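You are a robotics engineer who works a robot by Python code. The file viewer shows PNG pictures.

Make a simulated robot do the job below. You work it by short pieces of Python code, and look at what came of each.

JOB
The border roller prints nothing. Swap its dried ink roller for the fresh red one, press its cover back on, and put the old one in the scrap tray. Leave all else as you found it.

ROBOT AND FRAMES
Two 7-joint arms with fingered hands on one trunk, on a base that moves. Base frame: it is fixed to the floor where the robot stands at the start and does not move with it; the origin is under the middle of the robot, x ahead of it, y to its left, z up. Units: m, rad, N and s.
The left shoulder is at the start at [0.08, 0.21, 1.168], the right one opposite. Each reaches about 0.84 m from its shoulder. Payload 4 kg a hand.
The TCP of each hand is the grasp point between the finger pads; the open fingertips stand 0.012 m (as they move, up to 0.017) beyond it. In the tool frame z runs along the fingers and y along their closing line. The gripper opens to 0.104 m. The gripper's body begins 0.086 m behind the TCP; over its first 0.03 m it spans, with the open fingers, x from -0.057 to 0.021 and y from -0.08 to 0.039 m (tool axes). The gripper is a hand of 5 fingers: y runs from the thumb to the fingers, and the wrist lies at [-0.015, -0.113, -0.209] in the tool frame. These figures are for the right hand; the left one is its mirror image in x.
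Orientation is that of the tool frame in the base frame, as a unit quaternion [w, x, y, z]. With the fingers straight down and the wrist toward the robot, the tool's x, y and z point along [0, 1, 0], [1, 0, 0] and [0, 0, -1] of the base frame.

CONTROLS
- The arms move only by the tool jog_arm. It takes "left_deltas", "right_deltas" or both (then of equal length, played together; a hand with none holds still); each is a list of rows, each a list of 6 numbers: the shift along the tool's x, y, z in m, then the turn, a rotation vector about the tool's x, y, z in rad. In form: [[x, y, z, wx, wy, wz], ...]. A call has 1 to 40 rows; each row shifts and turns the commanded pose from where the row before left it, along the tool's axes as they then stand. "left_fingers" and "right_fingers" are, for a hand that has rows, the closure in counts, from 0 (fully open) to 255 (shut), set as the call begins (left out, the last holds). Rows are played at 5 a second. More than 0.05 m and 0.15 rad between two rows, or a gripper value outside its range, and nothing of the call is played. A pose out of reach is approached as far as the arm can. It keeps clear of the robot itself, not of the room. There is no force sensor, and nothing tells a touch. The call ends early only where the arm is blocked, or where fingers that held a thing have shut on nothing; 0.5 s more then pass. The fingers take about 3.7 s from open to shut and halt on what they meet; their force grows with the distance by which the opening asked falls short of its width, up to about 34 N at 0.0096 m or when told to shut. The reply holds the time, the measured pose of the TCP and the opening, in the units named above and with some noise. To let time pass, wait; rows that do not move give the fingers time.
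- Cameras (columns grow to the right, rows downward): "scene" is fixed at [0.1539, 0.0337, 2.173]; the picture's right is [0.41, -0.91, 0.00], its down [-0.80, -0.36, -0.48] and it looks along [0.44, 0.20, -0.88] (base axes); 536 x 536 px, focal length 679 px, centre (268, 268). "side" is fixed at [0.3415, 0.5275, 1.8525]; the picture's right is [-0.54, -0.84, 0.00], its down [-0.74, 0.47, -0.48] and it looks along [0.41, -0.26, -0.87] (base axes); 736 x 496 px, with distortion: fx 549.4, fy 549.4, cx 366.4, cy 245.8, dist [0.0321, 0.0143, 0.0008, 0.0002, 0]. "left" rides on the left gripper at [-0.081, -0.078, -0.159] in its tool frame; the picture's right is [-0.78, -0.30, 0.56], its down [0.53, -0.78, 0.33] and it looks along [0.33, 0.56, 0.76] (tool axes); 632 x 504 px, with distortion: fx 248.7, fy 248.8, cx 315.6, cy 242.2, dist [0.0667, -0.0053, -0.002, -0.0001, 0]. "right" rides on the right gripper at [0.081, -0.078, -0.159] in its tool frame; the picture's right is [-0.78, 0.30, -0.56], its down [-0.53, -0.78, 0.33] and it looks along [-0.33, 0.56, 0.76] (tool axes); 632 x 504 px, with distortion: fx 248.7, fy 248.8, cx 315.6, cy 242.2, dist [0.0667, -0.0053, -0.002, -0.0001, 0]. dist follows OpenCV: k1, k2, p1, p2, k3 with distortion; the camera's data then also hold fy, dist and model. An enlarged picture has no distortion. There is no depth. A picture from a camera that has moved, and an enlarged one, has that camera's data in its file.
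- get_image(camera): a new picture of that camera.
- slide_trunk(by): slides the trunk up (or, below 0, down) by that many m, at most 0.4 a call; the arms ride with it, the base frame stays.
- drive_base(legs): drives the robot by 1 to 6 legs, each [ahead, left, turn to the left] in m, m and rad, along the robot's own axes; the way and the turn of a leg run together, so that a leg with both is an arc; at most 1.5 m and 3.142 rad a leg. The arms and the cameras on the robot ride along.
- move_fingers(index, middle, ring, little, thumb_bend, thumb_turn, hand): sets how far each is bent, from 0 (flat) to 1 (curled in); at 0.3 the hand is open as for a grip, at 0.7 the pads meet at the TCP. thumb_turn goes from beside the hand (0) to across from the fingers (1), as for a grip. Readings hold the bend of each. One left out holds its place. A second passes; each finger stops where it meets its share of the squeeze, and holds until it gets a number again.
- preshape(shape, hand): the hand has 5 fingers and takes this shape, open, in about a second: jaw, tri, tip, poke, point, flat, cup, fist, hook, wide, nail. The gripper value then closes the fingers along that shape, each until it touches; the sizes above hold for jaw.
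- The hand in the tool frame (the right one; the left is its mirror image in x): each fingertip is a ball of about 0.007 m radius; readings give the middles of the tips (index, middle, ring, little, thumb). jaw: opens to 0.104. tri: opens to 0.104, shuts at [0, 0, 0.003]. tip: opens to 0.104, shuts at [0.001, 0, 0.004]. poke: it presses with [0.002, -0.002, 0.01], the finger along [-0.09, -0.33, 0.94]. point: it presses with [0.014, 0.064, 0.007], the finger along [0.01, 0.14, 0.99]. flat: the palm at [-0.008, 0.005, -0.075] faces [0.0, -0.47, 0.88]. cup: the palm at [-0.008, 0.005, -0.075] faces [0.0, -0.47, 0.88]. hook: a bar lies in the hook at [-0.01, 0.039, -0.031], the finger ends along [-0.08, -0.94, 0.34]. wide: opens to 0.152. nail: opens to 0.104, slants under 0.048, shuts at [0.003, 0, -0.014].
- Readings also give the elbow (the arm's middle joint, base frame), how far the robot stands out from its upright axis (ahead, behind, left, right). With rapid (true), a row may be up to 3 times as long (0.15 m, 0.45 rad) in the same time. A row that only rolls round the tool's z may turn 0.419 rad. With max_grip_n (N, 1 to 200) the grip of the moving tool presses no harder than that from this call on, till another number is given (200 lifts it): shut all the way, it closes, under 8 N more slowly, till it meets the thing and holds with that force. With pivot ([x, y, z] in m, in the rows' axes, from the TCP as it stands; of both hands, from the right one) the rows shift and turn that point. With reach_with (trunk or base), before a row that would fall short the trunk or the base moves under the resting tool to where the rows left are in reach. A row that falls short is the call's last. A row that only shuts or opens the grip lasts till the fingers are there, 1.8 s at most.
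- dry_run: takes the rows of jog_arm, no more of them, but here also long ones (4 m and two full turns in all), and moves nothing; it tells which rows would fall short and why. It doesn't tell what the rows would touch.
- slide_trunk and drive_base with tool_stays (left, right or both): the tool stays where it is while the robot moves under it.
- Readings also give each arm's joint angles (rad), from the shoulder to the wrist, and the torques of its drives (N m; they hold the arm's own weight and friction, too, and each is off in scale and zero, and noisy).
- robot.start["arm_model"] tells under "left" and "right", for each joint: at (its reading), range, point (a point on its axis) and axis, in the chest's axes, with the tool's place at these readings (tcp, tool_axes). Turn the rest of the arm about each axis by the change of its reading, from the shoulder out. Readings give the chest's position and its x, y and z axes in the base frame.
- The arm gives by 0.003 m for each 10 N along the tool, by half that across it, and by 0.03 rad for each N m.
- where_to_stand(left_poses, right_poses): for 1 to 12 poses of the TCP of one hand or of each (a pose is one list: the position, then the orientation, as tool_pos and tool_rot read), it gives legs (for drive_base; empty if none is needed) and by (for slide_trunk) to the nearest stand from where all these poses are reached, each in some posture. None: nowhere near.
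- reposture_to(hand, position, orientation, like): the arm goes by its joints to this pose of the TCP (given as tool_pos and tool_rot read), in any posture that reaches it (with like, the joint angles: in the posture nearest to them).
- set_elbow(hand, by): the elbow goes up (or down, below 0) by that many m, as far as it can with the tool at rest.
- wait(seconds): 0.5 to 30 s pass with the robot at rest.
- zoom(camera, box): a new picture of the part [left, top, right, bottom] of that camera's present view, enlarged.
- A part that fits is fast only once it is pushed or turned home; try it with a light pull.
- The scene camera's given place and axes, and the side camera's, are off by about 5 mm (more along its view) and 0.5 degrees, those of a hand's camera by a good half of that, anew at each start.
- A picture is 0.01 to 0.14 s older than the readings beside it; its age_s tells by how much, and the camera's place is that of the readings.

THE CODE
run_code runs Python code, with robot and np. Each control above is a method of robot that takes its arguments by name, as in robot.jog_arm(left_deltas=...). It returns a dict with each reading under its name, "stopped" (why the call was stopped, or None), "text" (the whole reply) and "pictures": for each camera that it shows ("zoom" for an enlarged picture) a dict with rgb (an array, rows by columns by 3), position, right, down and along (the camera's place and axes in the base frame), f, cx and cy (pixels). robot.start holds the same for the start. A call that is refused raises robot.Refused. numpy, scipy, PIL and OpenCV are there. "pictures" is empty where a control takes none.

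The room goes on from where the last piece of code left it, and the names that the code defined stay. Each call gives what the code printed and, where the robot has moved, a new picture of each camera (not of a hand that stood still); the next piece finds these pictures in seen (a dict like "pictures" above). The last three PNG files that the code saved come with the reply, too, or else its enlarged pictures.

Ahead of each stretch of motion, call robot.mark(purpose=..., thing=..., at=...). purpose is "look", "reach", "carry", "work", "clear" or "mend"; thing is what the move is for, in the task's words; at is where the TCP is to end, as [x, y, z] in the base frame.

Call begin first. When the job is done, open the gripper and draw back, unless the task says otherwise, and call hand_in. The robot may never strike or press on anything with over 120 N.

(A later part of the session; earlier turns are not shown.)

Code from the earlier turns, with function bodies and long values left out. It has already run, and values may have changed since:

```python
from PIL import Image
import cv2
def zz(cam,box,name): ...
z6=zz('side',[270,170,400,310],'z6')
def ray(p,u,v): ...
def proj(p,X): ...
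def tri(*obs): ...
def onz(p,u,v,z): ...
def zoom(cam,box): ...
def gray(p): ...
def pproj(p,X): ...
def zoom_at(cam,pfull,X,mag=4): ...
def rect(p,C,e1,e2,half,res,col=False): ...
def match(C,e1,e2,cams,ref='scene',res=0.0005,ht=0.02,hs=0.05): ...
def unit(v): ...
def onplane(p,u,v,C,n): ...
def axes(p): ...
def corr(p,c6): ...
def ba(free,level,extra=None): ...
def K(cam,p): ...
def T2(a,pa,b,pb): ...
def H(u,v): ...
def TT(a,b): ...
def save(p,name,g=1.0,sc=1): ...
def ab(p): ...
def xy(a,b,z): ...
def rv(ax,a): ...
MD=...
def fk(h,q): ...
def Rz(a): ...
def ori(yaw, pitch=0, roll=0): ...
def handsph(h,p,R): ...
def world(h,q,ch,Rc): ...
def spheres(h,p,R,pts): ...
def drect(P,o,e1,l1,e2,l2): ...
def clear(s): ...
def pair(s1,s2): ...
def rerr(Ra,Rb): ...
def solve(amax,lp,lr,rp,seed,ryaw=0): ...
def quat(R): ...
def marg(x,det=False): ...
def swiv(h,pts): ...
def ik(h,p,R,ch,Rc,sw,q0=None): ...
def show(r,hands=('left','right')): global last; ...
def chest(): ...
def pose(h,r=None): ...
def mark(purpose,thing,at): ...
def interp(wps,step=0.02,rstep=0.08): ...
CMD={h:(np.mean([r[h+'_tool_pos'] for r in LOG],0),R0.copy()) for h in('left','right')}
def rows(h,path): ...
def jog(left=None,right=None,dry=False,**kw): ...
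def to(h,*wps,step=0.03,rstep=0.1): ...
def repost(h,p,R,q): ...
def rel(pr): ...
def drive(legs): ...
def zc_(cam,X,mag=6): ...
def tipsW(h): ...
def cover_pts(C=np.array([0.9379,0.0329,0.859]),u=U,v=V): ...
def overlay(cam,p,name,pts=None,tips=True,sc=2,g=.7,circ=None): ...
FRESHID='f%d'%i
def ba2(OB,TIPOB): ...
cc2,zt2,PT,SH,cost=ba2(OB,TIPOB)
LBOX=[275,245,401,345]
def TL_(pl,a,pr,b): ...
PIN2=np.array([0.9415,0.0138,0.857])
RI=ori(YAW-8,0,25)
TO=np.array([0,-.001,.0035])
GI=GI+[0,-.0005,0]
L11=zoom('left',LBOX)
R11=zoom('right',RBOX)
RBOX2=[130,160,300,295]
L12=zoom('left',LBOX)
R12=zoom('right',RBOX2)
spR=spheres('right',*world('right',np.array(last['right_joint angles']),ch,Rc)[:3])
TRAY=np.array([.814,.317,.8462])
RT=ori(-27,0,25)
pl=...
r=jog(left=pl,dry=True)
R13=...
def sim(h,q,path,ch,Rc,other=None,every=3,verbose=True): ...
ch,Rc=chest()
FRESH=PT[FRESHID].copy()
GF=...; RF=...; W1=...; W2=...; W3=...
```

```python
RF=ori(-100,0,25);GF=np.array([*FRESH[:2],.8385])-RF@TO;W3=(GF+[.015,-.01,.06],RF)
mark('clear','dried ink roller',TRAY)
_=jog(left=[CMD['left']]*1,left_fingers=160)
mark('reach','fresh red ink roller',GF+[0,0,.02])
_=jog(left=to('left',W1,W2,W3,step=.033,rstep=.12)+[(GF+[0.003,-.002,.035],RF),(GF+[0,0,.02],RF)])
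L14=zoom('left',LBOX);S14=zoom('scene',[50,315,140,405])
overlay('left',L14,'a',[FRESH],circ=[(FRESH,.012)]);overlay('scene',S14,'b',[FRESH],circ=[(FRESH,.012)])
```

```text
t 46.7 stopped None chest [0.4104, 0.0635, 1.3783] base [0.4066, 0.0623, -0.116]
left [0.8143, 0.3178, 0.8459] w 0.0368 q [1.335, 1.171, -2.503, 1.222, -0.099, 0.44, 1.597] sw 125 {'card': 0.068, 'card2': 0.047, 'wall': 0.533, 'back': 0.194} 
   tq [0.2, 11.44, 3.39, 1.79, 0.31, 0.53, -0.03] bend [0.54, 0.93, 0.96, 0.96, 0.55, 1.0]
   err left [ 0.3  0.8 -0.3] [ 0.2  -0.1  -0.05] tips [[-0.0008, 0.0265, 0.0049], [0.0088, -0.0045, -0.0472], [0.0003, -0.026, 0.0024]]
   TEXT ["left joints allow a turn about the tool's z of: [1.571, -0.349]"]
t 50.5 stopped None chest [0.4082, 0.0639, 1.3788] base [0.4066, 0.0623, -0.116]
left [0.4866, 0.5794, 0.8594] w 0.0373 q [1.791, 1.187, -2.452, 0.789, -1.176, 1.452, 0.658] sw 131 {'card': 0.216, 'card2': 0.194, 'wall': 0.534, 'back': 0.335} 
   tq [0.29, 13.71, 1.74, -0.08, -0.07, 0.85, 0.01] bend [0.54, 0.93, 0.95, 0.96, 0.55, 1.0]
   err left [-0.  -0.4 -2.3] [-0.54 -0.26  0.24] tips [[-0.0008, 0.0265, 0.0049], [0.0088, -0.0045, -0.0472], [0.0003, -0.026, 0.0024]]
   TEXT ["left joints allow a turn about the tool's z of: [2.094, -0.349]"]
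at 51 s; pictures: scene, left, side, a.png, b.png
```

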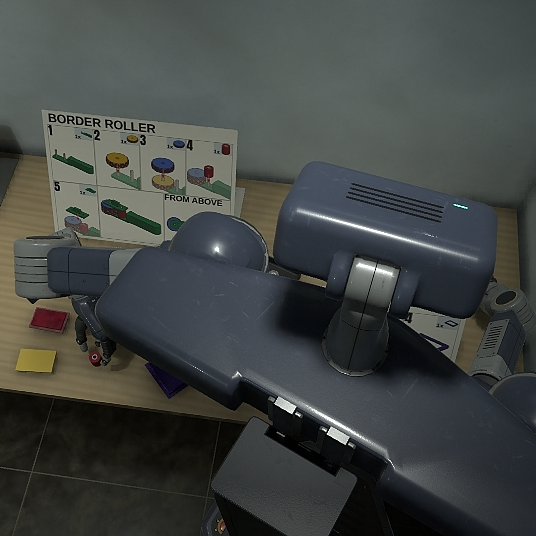

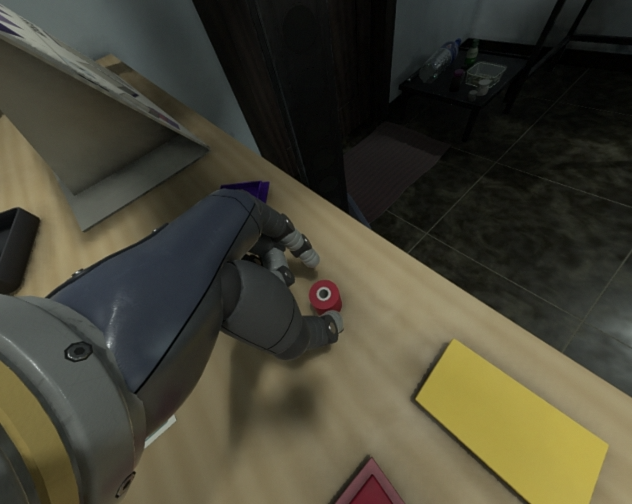

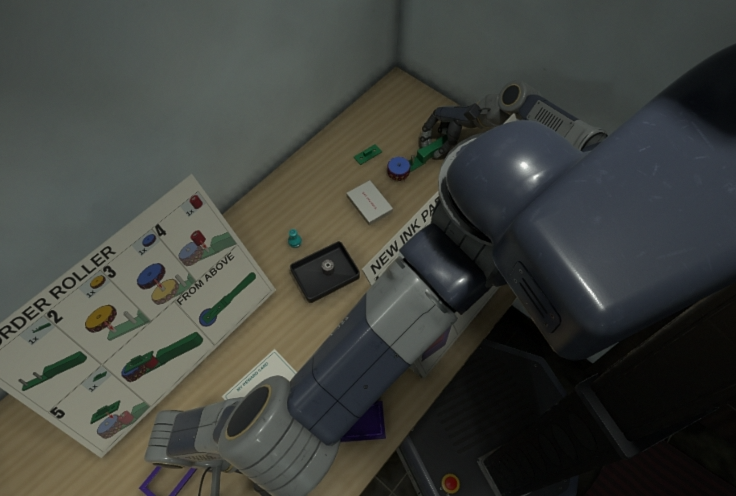

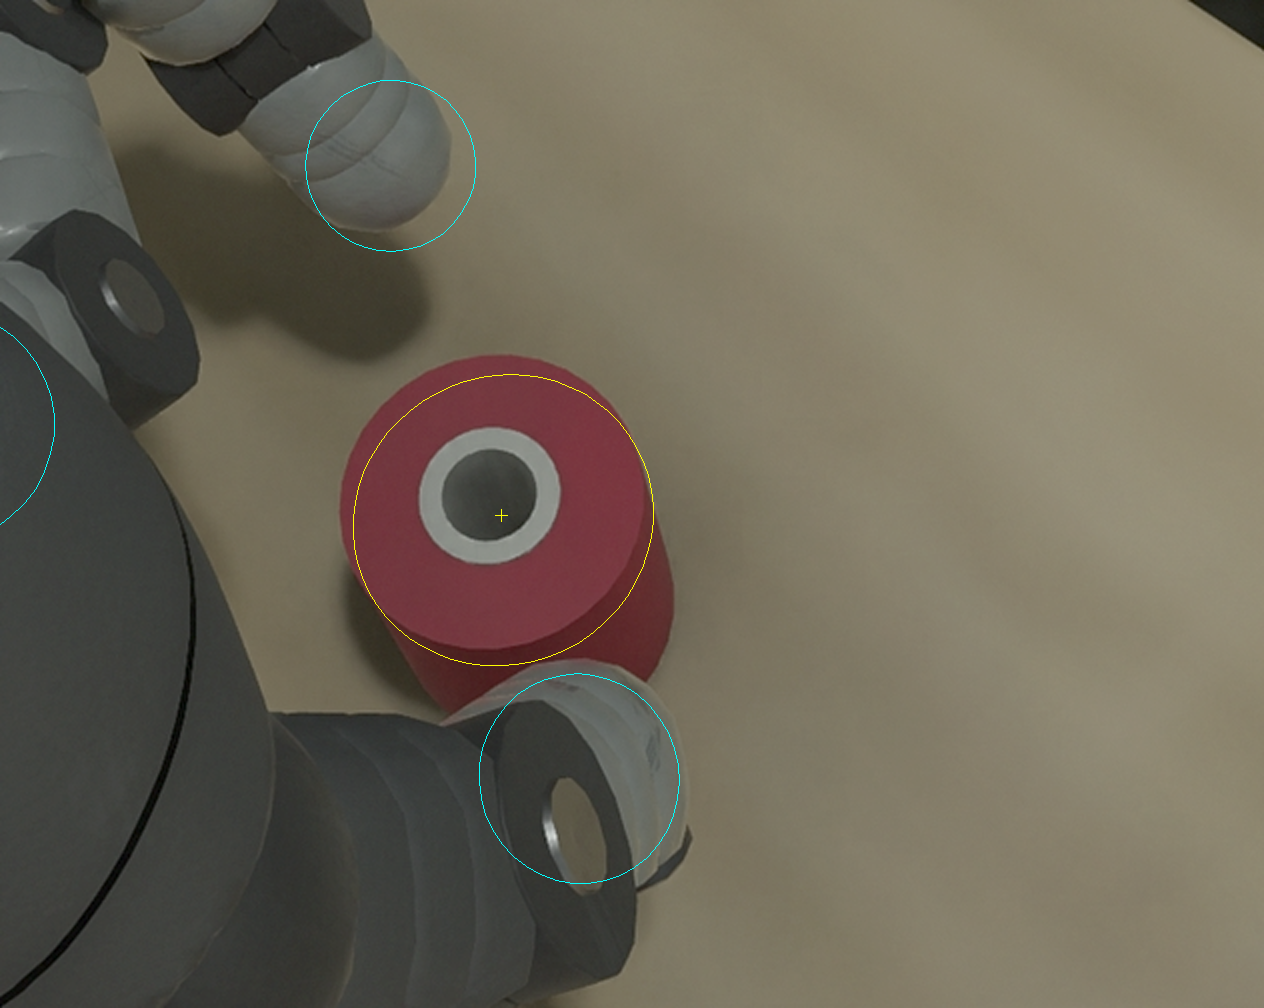

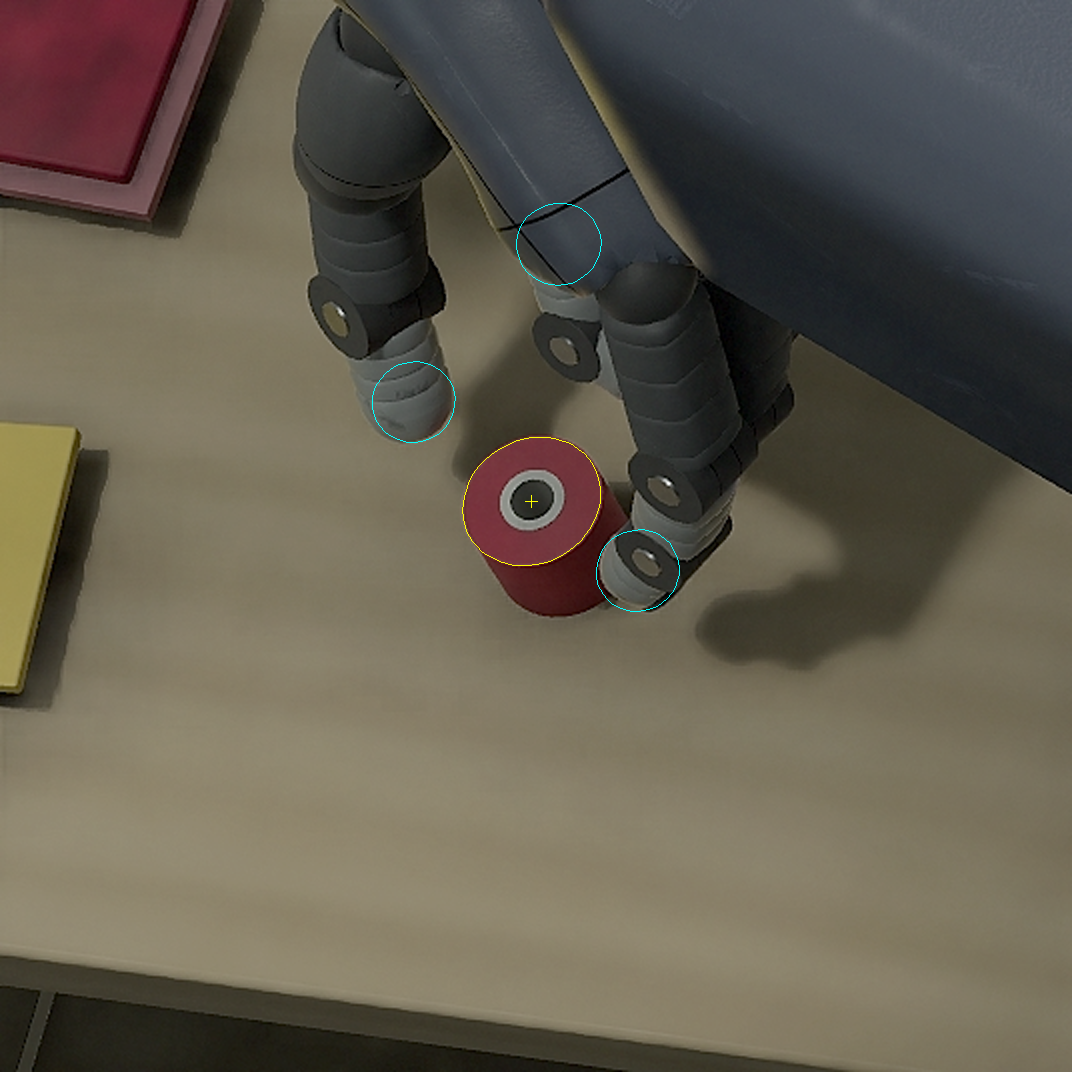

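```python
GF2=CMD['left'][0]+[-.0005,-.0001,-.0168]
mark('reach','fresh red ink roller',GF2)
_=jog(left=to('left',(GF2,RF),step=.01))
_=jog(left=[(GF2,RF)]*1,left_fingers=255,max_grip_n=8)
L15=zoom('left',LBOX);save(L15,'a',.7,2)
if 0.014<last['left_gripper_width']<0.026:
    mark('carry','fresh red ink roller',GI+[0,0,.048])
    _=jog(left=[(GF2+[0,0,.006],RF),(GF2+[0.002,0,.02],RF)]+interp([(GF2+[0.002,0,.02],RF),W3,W2],.033,.12))
    L16=zoom('left',LBOX);save(L16,'b',.7,2)
    ch,Rc=chest()
    pl=to('left',(xy(.875,.07,.925),RT),(np.array([.90,.17,.92]),ori(-16,0,25)),(GI+[-.003,.015,.052],RI),step=.033,rstep=.1)+[(GI+[0,0,.048],RI)]
    q=sim('left',last['left_joint angles'],pl+[(GI,RI)],ch,Rc,spR);_=jog(left=pl+[(GI,RI)],dry=True)
```

```text
t 51.3 stopped None chest [0.4083, 0.0639, 1.3792] base [0.4065, 0.0623, -0.116]
left [0.4853, 0.5779, 0.8419] w 0.0373 q [1.775, 1.124, -2.421, 0.707, -1.215, 1.456, 0.635] sw 129 {'card': 0.217, 'card2': 0.186, 'wall': 0.533, 'back': 0.334} 
   tq [0.66, 13.03, 1.7, -0.1, -0.03, 1.04, 0.01] bend [0.54, 0.93, 0.95, 0.96, 0.55, 1.0]
   err left [-0.8 -1.8 -3. ] [-0.31 -0.16  0.19] tips [[-0.0008, 0.0265, 0.0049], [0.0088, -0.0045, -0.0472], [0.0003, -0.026, 0.0024]]
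   TEXT ["left joints allow a turn about the tool's z of: [2.094, -0.349]"]
t 53.0 stopped None chest [0.4081, 0.0639, 1.3793] base [0.4065, 0.0623, -0.116]
left [0.4853, 0.5778, 0.8419] w 0.0228 q [1.775, 1.124, -2.419, 0.709, -1.215, 1.456, 0.635] sw 129 {'card': 0.216, 'card2': 0.186, 'wall': 0.534, 'back': 0.334} 
   tq [0.3, 13.42, 1.63, -0.4, -0.01, 0.98, -0.02] bend [0.63, 0.96, 0.99, 1.0, 0.62, 1.0]
   err left [-0.8 -1.9 -3. ] [-0.29 -0.28  0.3 ] tips [[-0.0005, 0.0158, 0.0025], [0.0082, -0.0029, -0.052], [-0.0002, -0.0178, 0.0022]]
   TEXT ["left joints allow a turn about the tool's z of: [2.094, -0.349]"]
t 55.9 stopped None chest [0.4087, 0.0636, 1.3793] base [0.4065, 0.0623, -0.116]
left [0.7146, 0.4428, 0.9237] w 0.0233 q [1.728, 1.239, -2.173, 1.18, -0.846, 1.161, 1.679] sw 109 {'card': 0.152, 'card2': 0.09, 'wall': 0.533, 'back': 0.245} 
   tq [0.69, 12.05, 3.98, 1.85, 0.76, 0.38, -0.08] bend [0.63, 1.0, 1.0, 1.0, 0.62, 1.0]
   err left [-1.4 -0.3 -1.3] [-0.1   0.05  0.15] tips [[-0.0005, 0.0158, 0.0025], [0.0096, -0.0023, -0.0587], [-0.0005, -0.0172, 0.002]]
   TEXT ["left joints allow a turn about the tool's z of: [4.887, -0.873]"]
   [0.821 0.203 0.925] sw  107 [ 1.7   1.23 -2.17  1.24 -0.85  1.07  1.78] {'card2': 0.077} 
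   [0.853 0.123 0.925] sw  104 [ 1.63  1.21 -2.2   1.4  -0.87  0.75  2.08] {'card': 0.064, 'card2': 0.065} 
   [0.882 0.039 0.924] sw  106 [ 1.42  1.22 -2.26  1.5  -0.92  0.38  2.43] {'card': 0.066} 
   [ 0.905 -0.052  0.921] sw  119 [ 1.01  1.32 -2.4   1.5  -0.83 -0.02  2.78] {} 
   [ 0.912 -0.141  0.911] sw  131 [ 0.56  1.39 -2.54  1.44 -0.46 -0.33  2.92] {} 
   [ 0.912 -0.229  0.899] sw  133 [ 0.21  1.36 -2.54  1.29 -0.05 -0.46  2.88] {'card': 0.063, 'arm': 0.057} 
   [ 0.911 -0.244  0.847] sw  130 [ 0.15  1.18 -2.51  1.06 -0.12 -0.41  2.9 ] {'card': 0.063, 'arm': 0.025} 
  min {'card': 0.057, 'card2': 0.063, 'wall': 0.223, 'back': 0.152, 'arm': 0.025}
every row is in reach
left fingertips at the last pose, as now bent (base frame): [[0.959, 0.011, 0.846], [0.943, 0.048, 0.897], [0.942, 0.065, 0.897], [0.942, 0.078, 0.896], [0.926, 0.014, 0.846]]
at 56 s; pictures: scene, left, side, a.png, b.png
```

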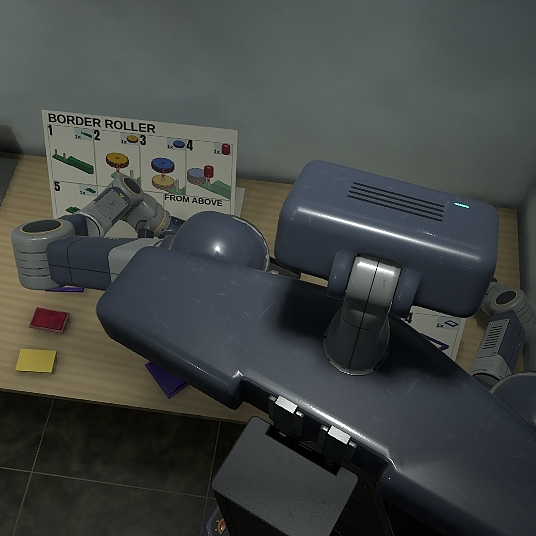

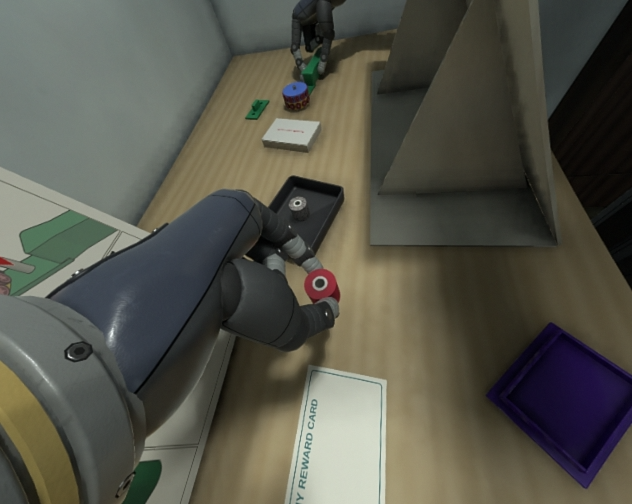

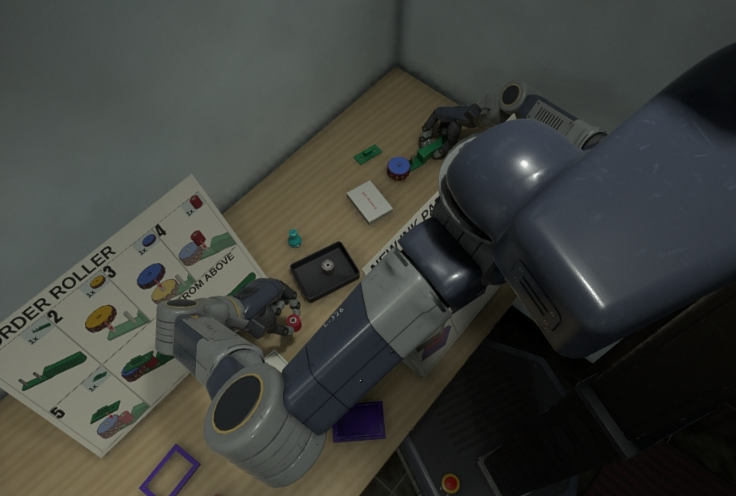

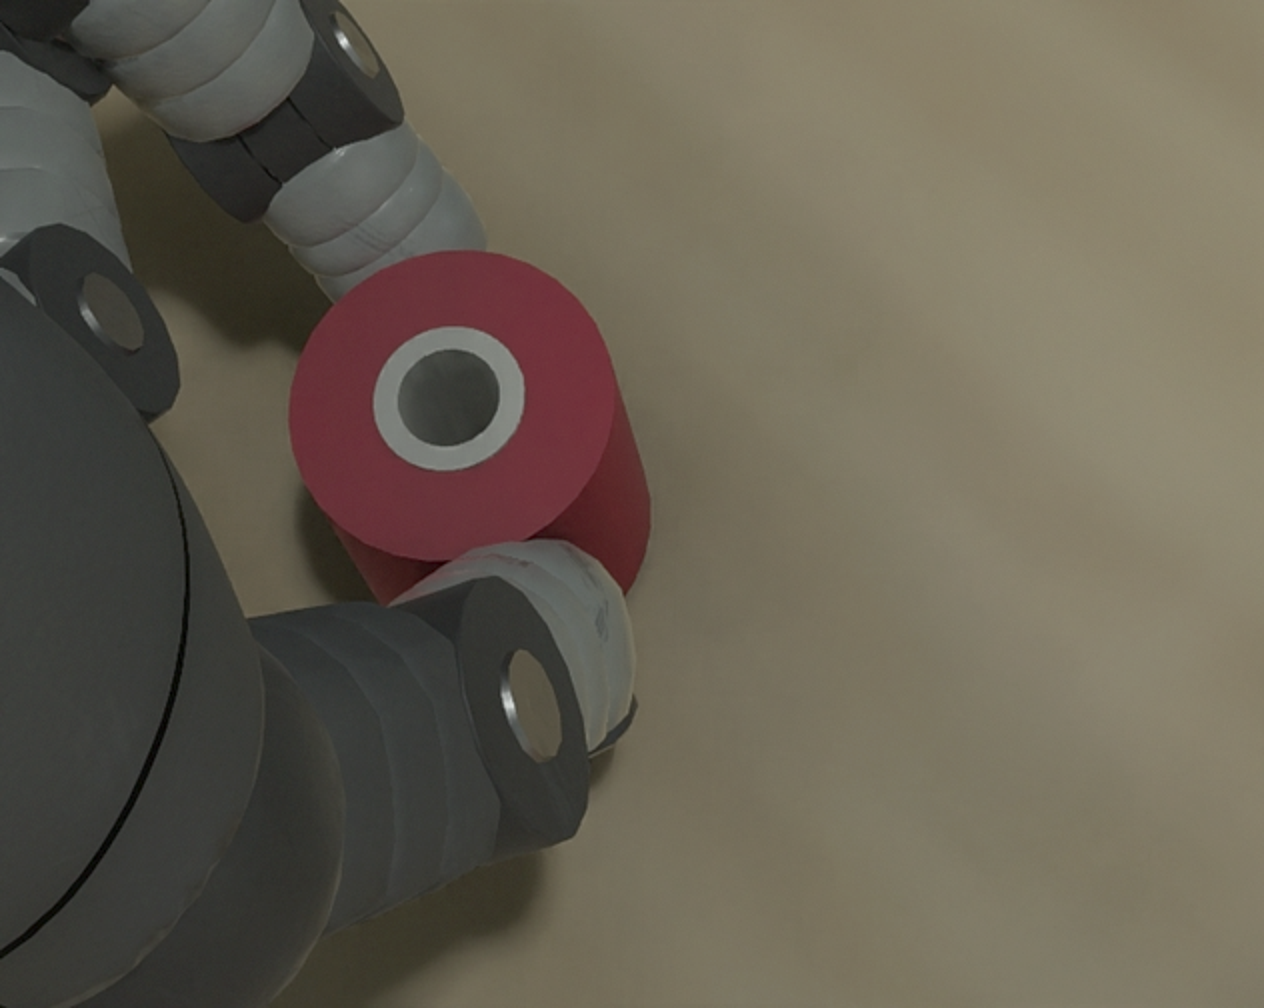

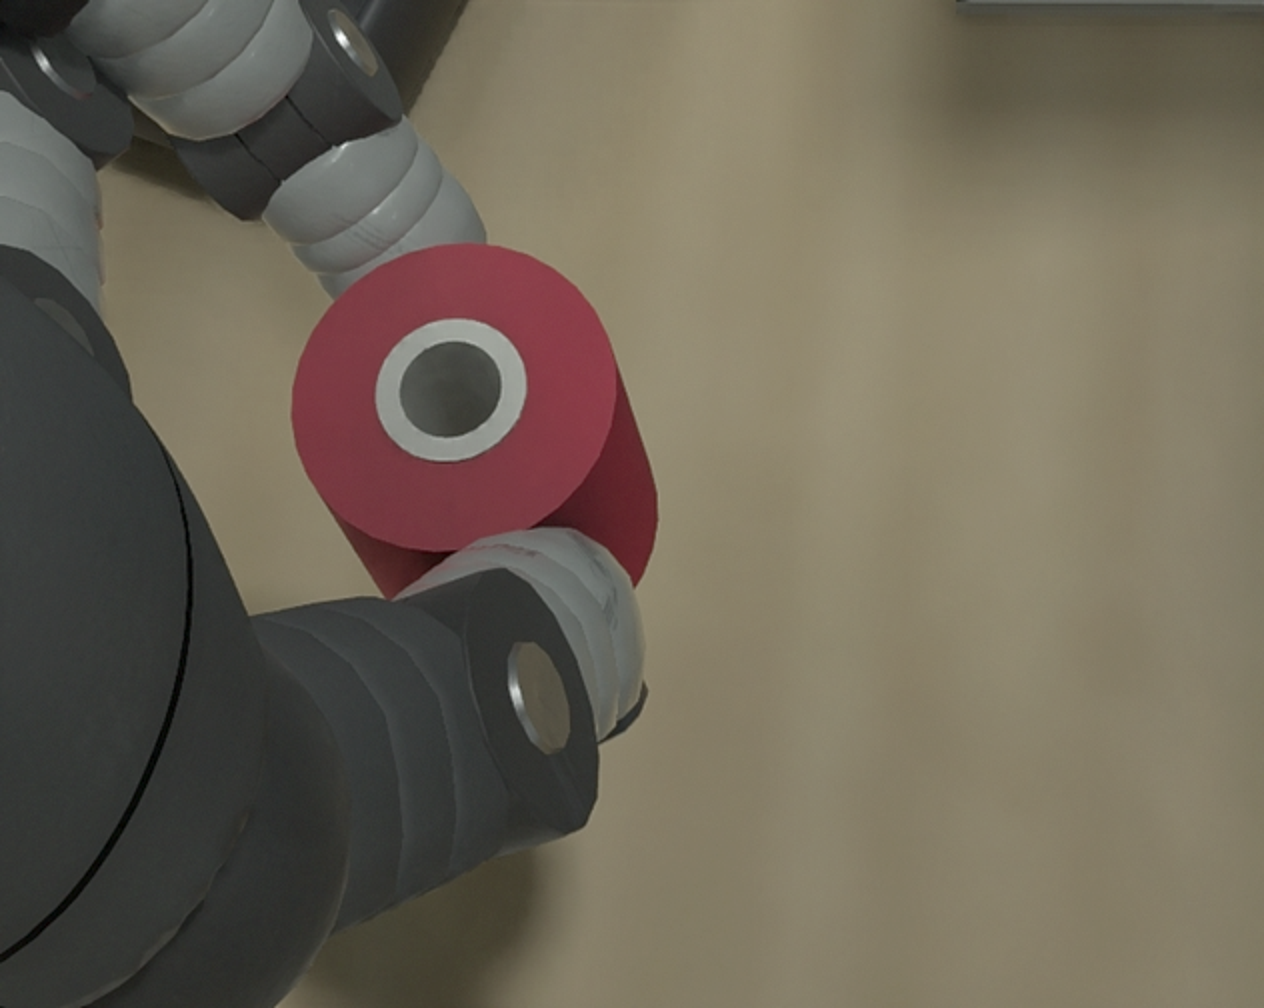

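```python
for y1,y2,z,a1 in[(-27,-16,.925,.875),(-42,-32,.925,.875),(-18,-3,.925,.885),(-27,-16,.98,.875),(-15,0,.98,.86),(-10,5,.99,.87)]:
    pl=to('left',(xy(a1,.07,z),ori(y1,0,25)),(np.array([.90,.17,z-.005]),ori(y2,0,25)),(GI+[-.003,.015,.052],RI),step=.033,rstep=.1)+[(GI+[0,0,.048],RI)]
    print(y1,y2,z,sim('left',last['left_joint angles'],pl+[(GI,RI)],ch,Rc,spR,verbose=False).round(2))
```

```text
min {'card': 0.057, 'card2': 0.063, 'wall': 0.223, 'back': 0.152, 'arm': 0.025}
-27 -16 0.925 [ 0.15  1.18 -2.51  1.06 -0.12 -0.41  2.9 ]
  min {'card': 0.063, 'card2': 0.065, 'wall': 0.223, 'back': 0.148, 'arm': 0.025}
-42 -32 0.925 [ 0.16  1.18 -2.5   1.06 -0.12 -0.41  2.89]
  min {'card': 0.056, 'card2': 0.058, 'wall': 0.223, 'back': 0.158, 'arm': 0.025}
-18 -3 0.925 [ 0.19  1.16 -2.45  1.06 -0.09 -0.41  2.79]
  min {'card': 0.063, 'card2': 0.076, 'wall': 0.223, 'back': 0.152, 'arm': 0.025}
-27 -16 0.98 [ 0.15  1.18 -2.51  1.06 -0.12 -0.41  2.9 ]
  min {'card': 0.062, 'card2': 0.081, 'wall': 0.223, 'back': 0.158, 'arm': 0.025}
-15 0 0.98 [ 0.21  1.14 -2.42  1.06 -0.08 -0.41  2.74]
  min {'card': 0.059, 'card2': 0.079, 'wall': 0.223, 'back': 0.158, 'arm': 0.025}
-10 5 0.99 [ 0.2   1.15 -2.43  1.06 -0.09 -0.41  2.76]
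at 56 s; pictures: none, as the robot has not moved
```

```python
GN=GI+[-.0026,.0008,0]
pl=to('left',(xy(.875,.07,.95),ori(-16,0,25)),(np.array([.90,.17,.935]),ori(-2,0,25)),(GN+[-.003,.015,.052],RI),step=.033,rstep=.1)+[(GN+[0,0,.048],RI)]
mark('carry','fresh red ink roller',GN+[0,0,.048])
_=jog(left=pl)
L17=zoom('left',LBOX);R17=zoom('right',RBOX2)
save(L17,'a',.7,2);save(R17,'b',.7,2)
```

```text
t 59.8 stopped None chest [0.4106, 0.0621, 1.3791] base [0.4065, 0.0623, -0.116]
left [0.9405, 0.0156, 0.8964] w 0.0218 q [0.386, 1.164, -2.231, 1.281, 0.129, -0.501, 2.285] sw 107 {'card': 0.056, 'card2': 0.239, 'wall': 0.225, 'back': 0.165} 
   tq [0.47, 11.82, 4.02, 1.25, -0.54, -0.09, 0.02] bend [0.63, 1.0, 1.0, 1.0, 0.63, 1.0]
   err left [0.5 0.1 1.7] [ 0.07 -0.13  0.04] tips [[-0.0005, 0.0158, 0.0025], [0.0096, -0.0023, -0.0587], [-0.0011, -0.0176, 0.0037]]
   TEXT ["left joints allow a turn about the tool's z of: [1.92, -2.094]"]
at 60 s; pictures: scene, left, side, a.png, b.png
```

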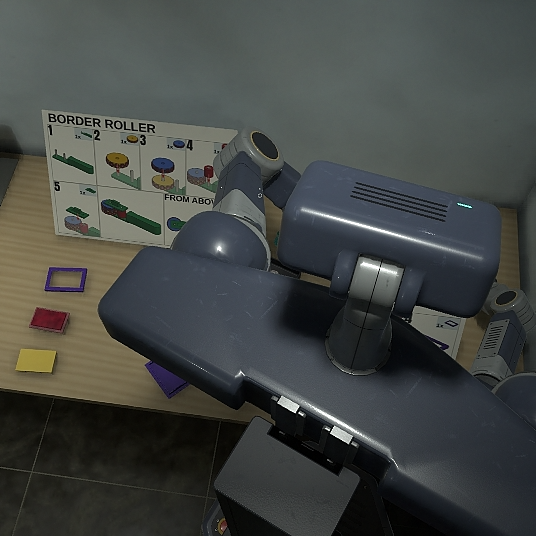

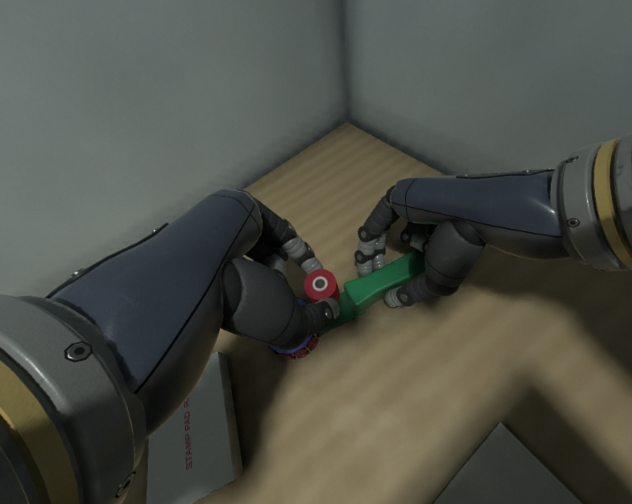

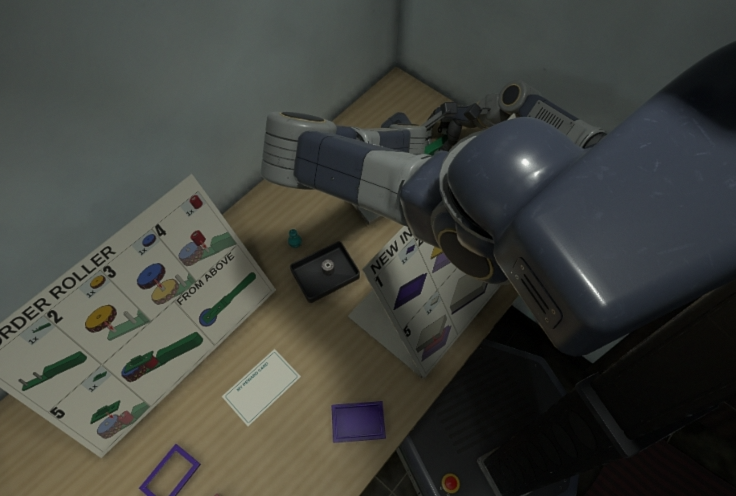

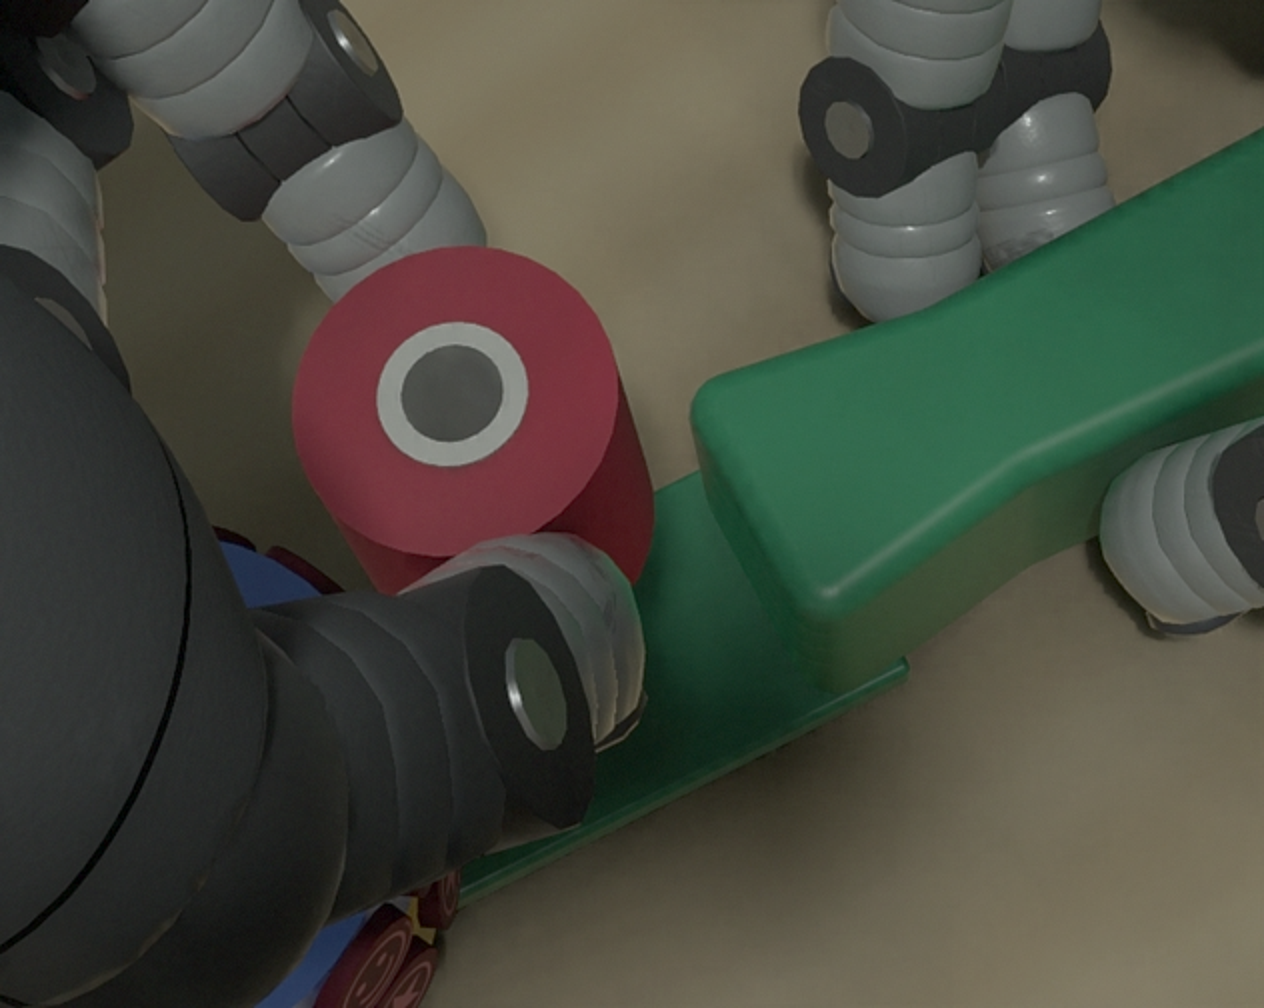

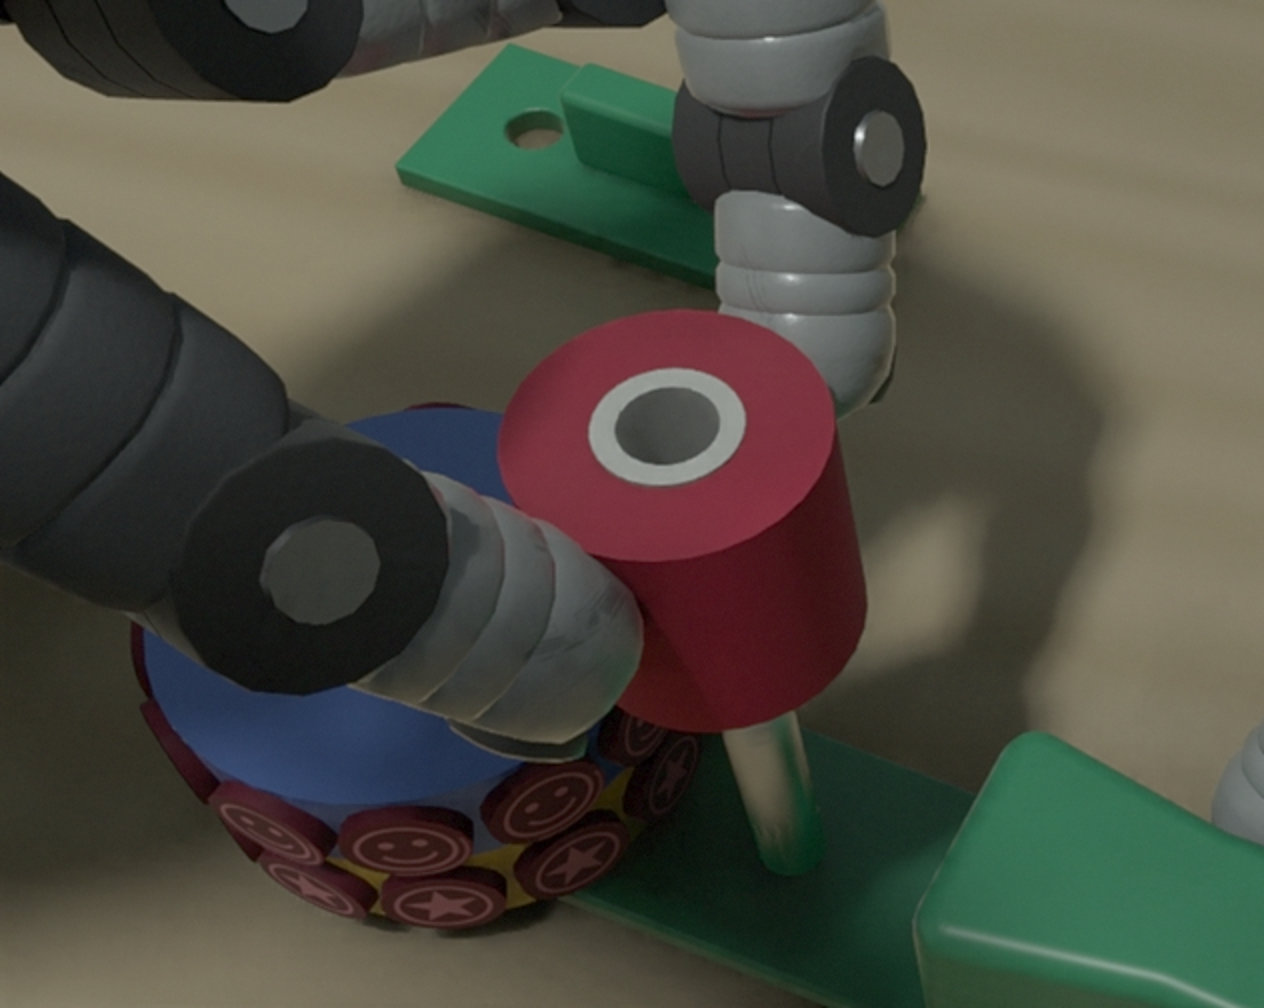

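```python
def anchor(cam,p,pairs):
    # shift the camera across its view so that known body points fall on their pixels
    q=K(cam,p);A=np.eye(3)*.02;b=np.zeros(3)
    for X,uv in pairs:
        o,d=ray(q,*H(*uv));M=np.eye(3)-np.outer(d,d);A+=M;b+=M@(X-o)
    q['position']=q['position']+np.linalg.solve(A,b);return q
def ringc(p,uv,rad=45):
    u,v=map(int,H(*uv));im=p['rgb'][v-rad:v+rad,u-rad:u+rad,1].astype(np.float32);im=cv2.GaussianBlur(cv2.resize(im,None,fx=4,fy=4,interpolation=cv2.INTER_CUBIC),(0,0),2)
    th=np.percentile(im,92)*.8;cs,_=cv2.findContours((im>th).astype(np.uint8),cv2.RETR_LIST,cv2.CHAIN_APPROX_NONE);cs=sorted(cs,key=cv2.contourArea)[-2:]
    es=[cv2.fitEllipse(c) for c in cs];c=np.mean([e[0] for e in es],0);print('   ring',[np.round(np.array(e[1])/2,1) for e in es])
    return (c[0]+.5)/4-.5+u-rad,(c[1]+.5)/4-.5+v-rad
def shift(pa,pb,box):
    l,t,r_,b=[v//2 for v in box];w=np.eye(2,3,dtype=np.float32)
    _,w=cv2.findTransformECC(gray(pa)[t:b,l:r_],gray(pb)[t:b,l:r_],w,cv2.MOTION_TRANSLATION);return w[:,2]*2
for nm,pl_,pr_,bp,rl,rr in[('old',L12,R12,(916,688),(446,427),(666,429)),('new',L17,R17,(906,662),(452,393),(667,425))]:
    sh=shift(R13,pr_,(720,770,1100,960));print(nm,sh,shift(L12,pl_,(780,540,980,760)))
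    a=anchor('left',pl_,[(PT['bp'],bp)]);b=anchor('right',pr_,[(PT['pin2'],np.array([752,699])+sh)])
    X,e=tri((a,*ringc(pl_,rl)),(b,*ringc(pr_,rr)));print((X-PT['pin2'])*1000,e*1000)
a=anchor('left',L11,[(PT['bp'],(907,512))]);b=anchor('right',R11,[(PT['pin2'],(798,550))])
print('control pin',(tri((a,*H(430,391)),(b,*H(798,550)))[0]-PT['pin2'])*1000,'old ring',(tri((a,*H(447,428)),(b,*H(805,592)))[0]-PT['pin2'])*1000)
```

```text
old [11.5874  3.8232] [ 0. -0.]
   ring [array([ 96.4, 104.9]), array([139.3, 151.5])]
   ring [array([ 78. , 105.7]), array([111.9, 153.3])]
[-1.5299  0.1235 43.98  ] [0.6272 0.6272]
new [6.0813 5.9696] [-10.8696 -25.3144]
   ring [array([ 96.8, 105.4]), array([139.1, 151.4])]
   ring [array([ 79. , 107.6]), array([113.1, 155. ])]
[-2.1377 -1.1062 45.8852] [0.388 0.388]
control pin [-0.1985 -0.3065  0.809 ] old ring [-0.7943 -0.3823 -4.7855]
at 60 s; pictures: none, as the robot has not moved
```

```python
def shift(pa,pb,box,m=12):
    l,t,r_,b=[v//2 for v in box]
    f=lambda p:(lambda g:cv2.GaussianBlur(g,(0,0),1)-cv2.GaussianBlur(g,(0,0),3))(np.log(gray(p)+10))
    M=cv2.matchTemplate(f(pb)[t-m:b+m,l-m:r_+m],f(pa)[t:b,l:r_],cv2.TM_CCOEFF_NORMED);j,i=np.unravel_index(M.argmax(),M.shape)
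    di=0.5*(M[j,i-1]-M[j,i+1])/(M[j,i-1]-2*M[j,i]+M[j,i+1]);dj=0.5*(M[j-1,i]-M[j+1,i])/(M[j-1,i]-2*M[j,i]+M[j+1,i])
    return 2*np.array([i+di-m,j+dj-m])
for nm,pl_,pr_,bp,rl,rr in[('old',L12,R12,(916,688),(446,427),(666,429)),('new',L17,R17,(905.5,662.5),(452,393),(667,425))]:
    s1,s2=shift(R13,pr_,(330,790,620,930)),shift(R13,pr_,(890,720,1150,970));sh=(s1+s2)/2;print(nm,s1,s2)
    a=anchor('left',pl_,[(PT['bp'],bp)]);b=anchor('right',pr_,[(PT['pin2'],np.array([752,699])+sh)])
    X,e=tri((a,*ringc(pl_,rl)),(b,*ringc(pr_,rr)));print((X-PT['pin2'])*1000,e*1000)
```

```text
old [-1.2655  5.1711] [2.1698 2.7454]
   ring [array([ 96.4, 104.9]), array([139.3, 151.5])]
   ring [array([ 78. , 105.7]), array([111.9, 153.3])]
[-0.5663  0.0565 42.5252] [0.3362 0.3362]
new [ 0.9174 -0.1527] [4.0675 1.9083]
   ring [array([ 96.8, 105.4]), array([139.1, 151.4])]
   ring [array([ 79. , 107.6]), array([113.1, 155. ])]
[-1.7943 -1.1543 44.911 ] [0.5099 0.5099]
at 60 s; pictures: none, as the robot has not moved
```

```python
GN=GN+[.0015,.0009,0]
mark('carry','fresh red ink roller',GN)
_=jog(left=[(GN+[0,0,.038],RI),(GN+[0,0,.0315],RI)])
L18=zoom('left',LBOX);R18=zoom('right',RBOX2)
save(L18,'a',.7,2);save(R18,'b',.7,2)
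```

```text
t 60.5 stopped None chest [0.4105, 0.0622, 1.3791] base [0.4065, 0.0623, -0.116]
left [0.9416, 0.0169, 0.8793] w 0.0218 q [0.384, 1.11, -2.217, 1.216, 0.089, -0.471, 2.283] sw 105 {'card': 0.061, 'card2': 0.235, 'wall': 0.226, 'back': 0.162} 
   tq [0.6, 12.76, 4.19, 2.02, -0.51, -0.16, -0.01] bend [0.63, 1.0, 1.0, 1.0, 0.63, 1.0]
   err left [0.1 0.5 1.1] [ 0.07 -0.13  0.04] tips [[-0.0005, 0.0158, 0.0025], [0.0096, -0.0023, -0.0587], [-0.0011, -0.0176, 0.0037]]
   TEXT ["left joints allow a turn about the tool's z of: [1.745, -2.094]"]
at 60 s; pictures: scene, left, side, a.png, b.png
```

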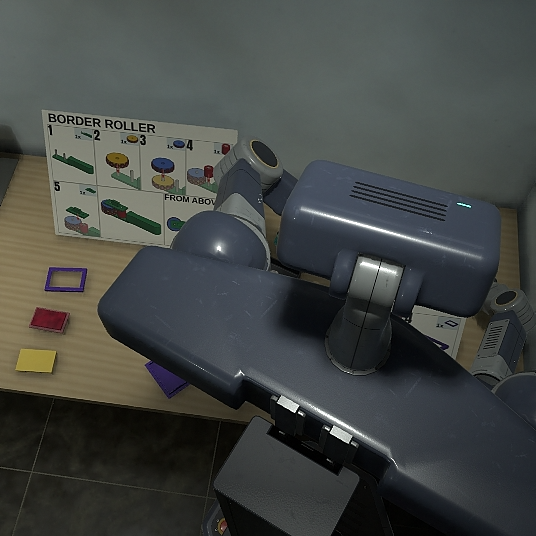

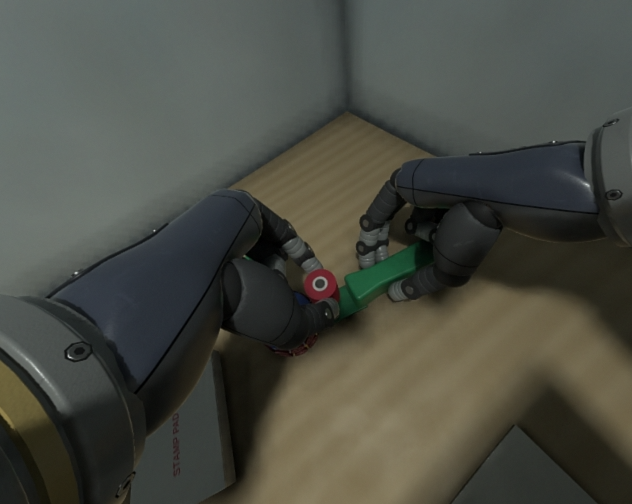

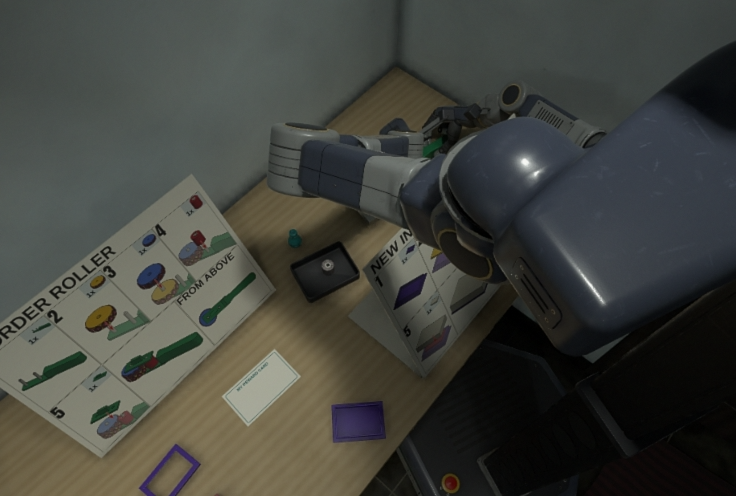

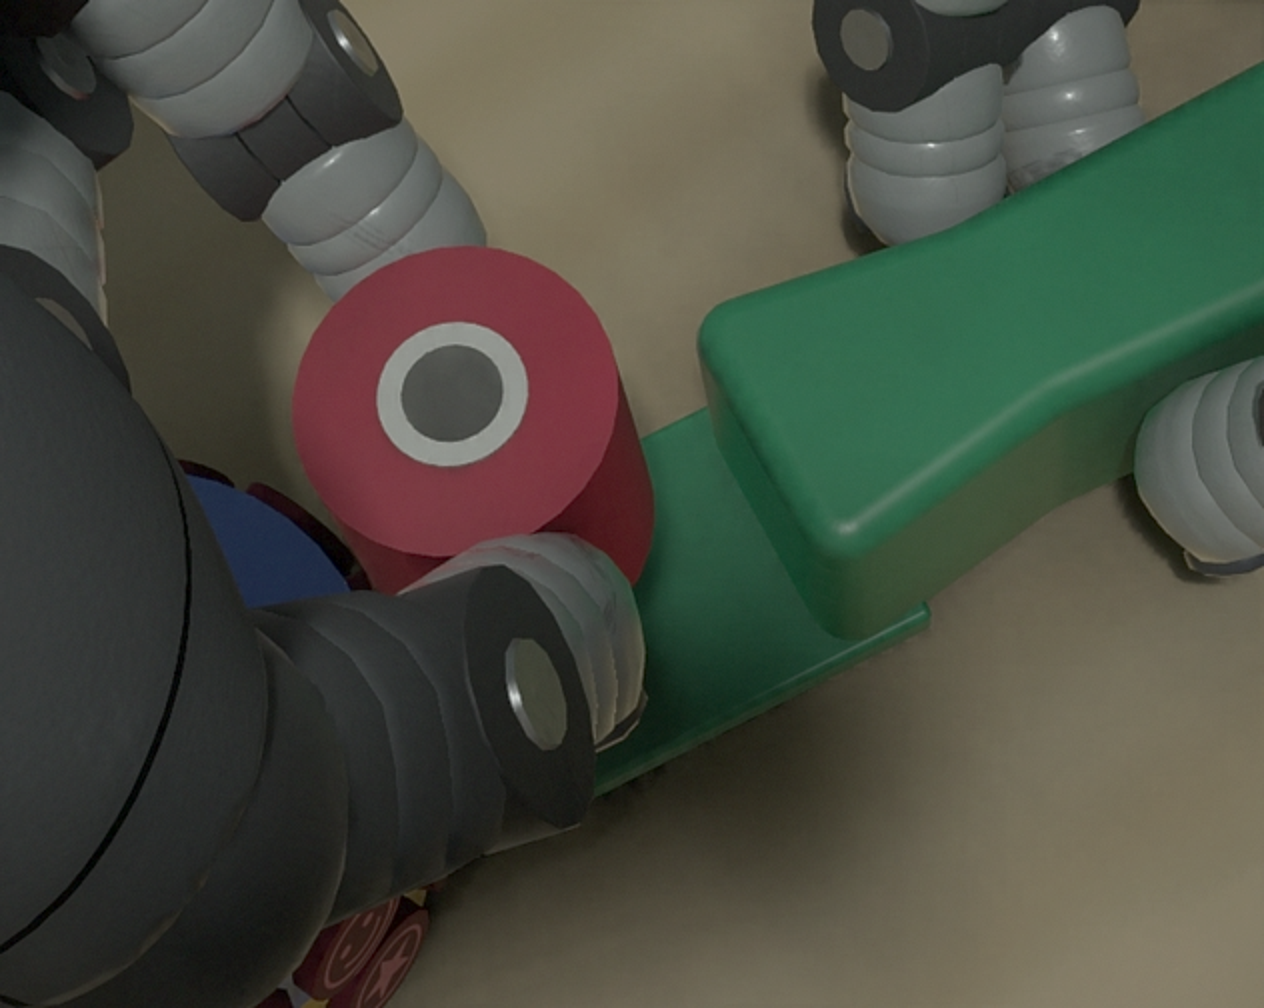

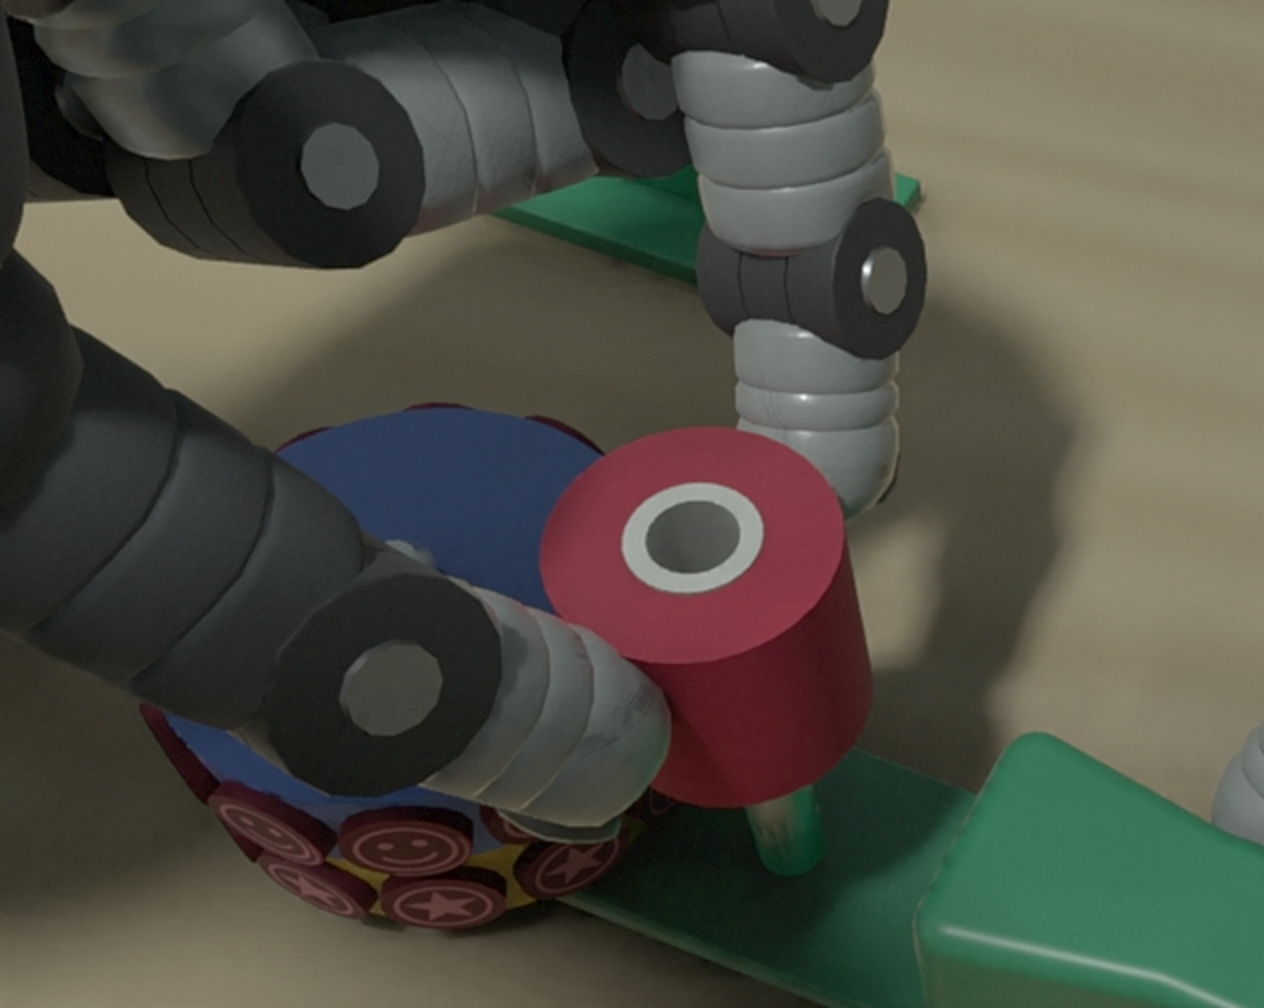

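```python
sh=shift(R13,R18,(330,850,620,930));print(sh)
a=anchor('left',L18,[(PT['bp'],(928,610))]);b=anchor('right',R18,[(PT['pin2'],np.array([752,699])+sh)])
X,e=tri((a,*ringc(L18,(452,393))),(b,*ringc(R18,(693,537))));print((X-PT['pin2'])*1000,e*1000)
def draw(q,name,circ=(),lines=(),g=.7,sc=2):
    im=cv2.resize((255*(q['rgb']/255.)**g).astype(np.uint8),None,fx=sc,fy=sc,interpolation=cv2.INTER_CUBIC);t=np.linspace(0,6.283,80)
    px=lambda X:np.round((pproj(q,X)+.5)*sc-.5).astype(np.int32)
    for C,r in circ: cv2.polylines(im,[px(C+r*np.stack([np.cos(t),np.sin(t),0*t],1))],True,(255,255,0),1)
    for L in lines: cv2.polylines(im,[px(np.array(L))],True,(0,255,255),1)
    Image.fromarray(im).save(name+'.png')
for q_,n in((a,'a'),(b,'b')): draw(q_,n,[(X,.012),(X-[0,0,.025],.012),(PT['pin2'],.0022)])
```

```text
[0.6611 0.107 ]
   ring [array([ 96.8, 105.4]), array([139.1, 151.4])]
   ring [array([74.3, 97.2]), array([106. , 140.1])]
[-0.5976  0.562  27.7833] [0.4828 0.4828]
at 60 s; pictures: a.png, b.png
```

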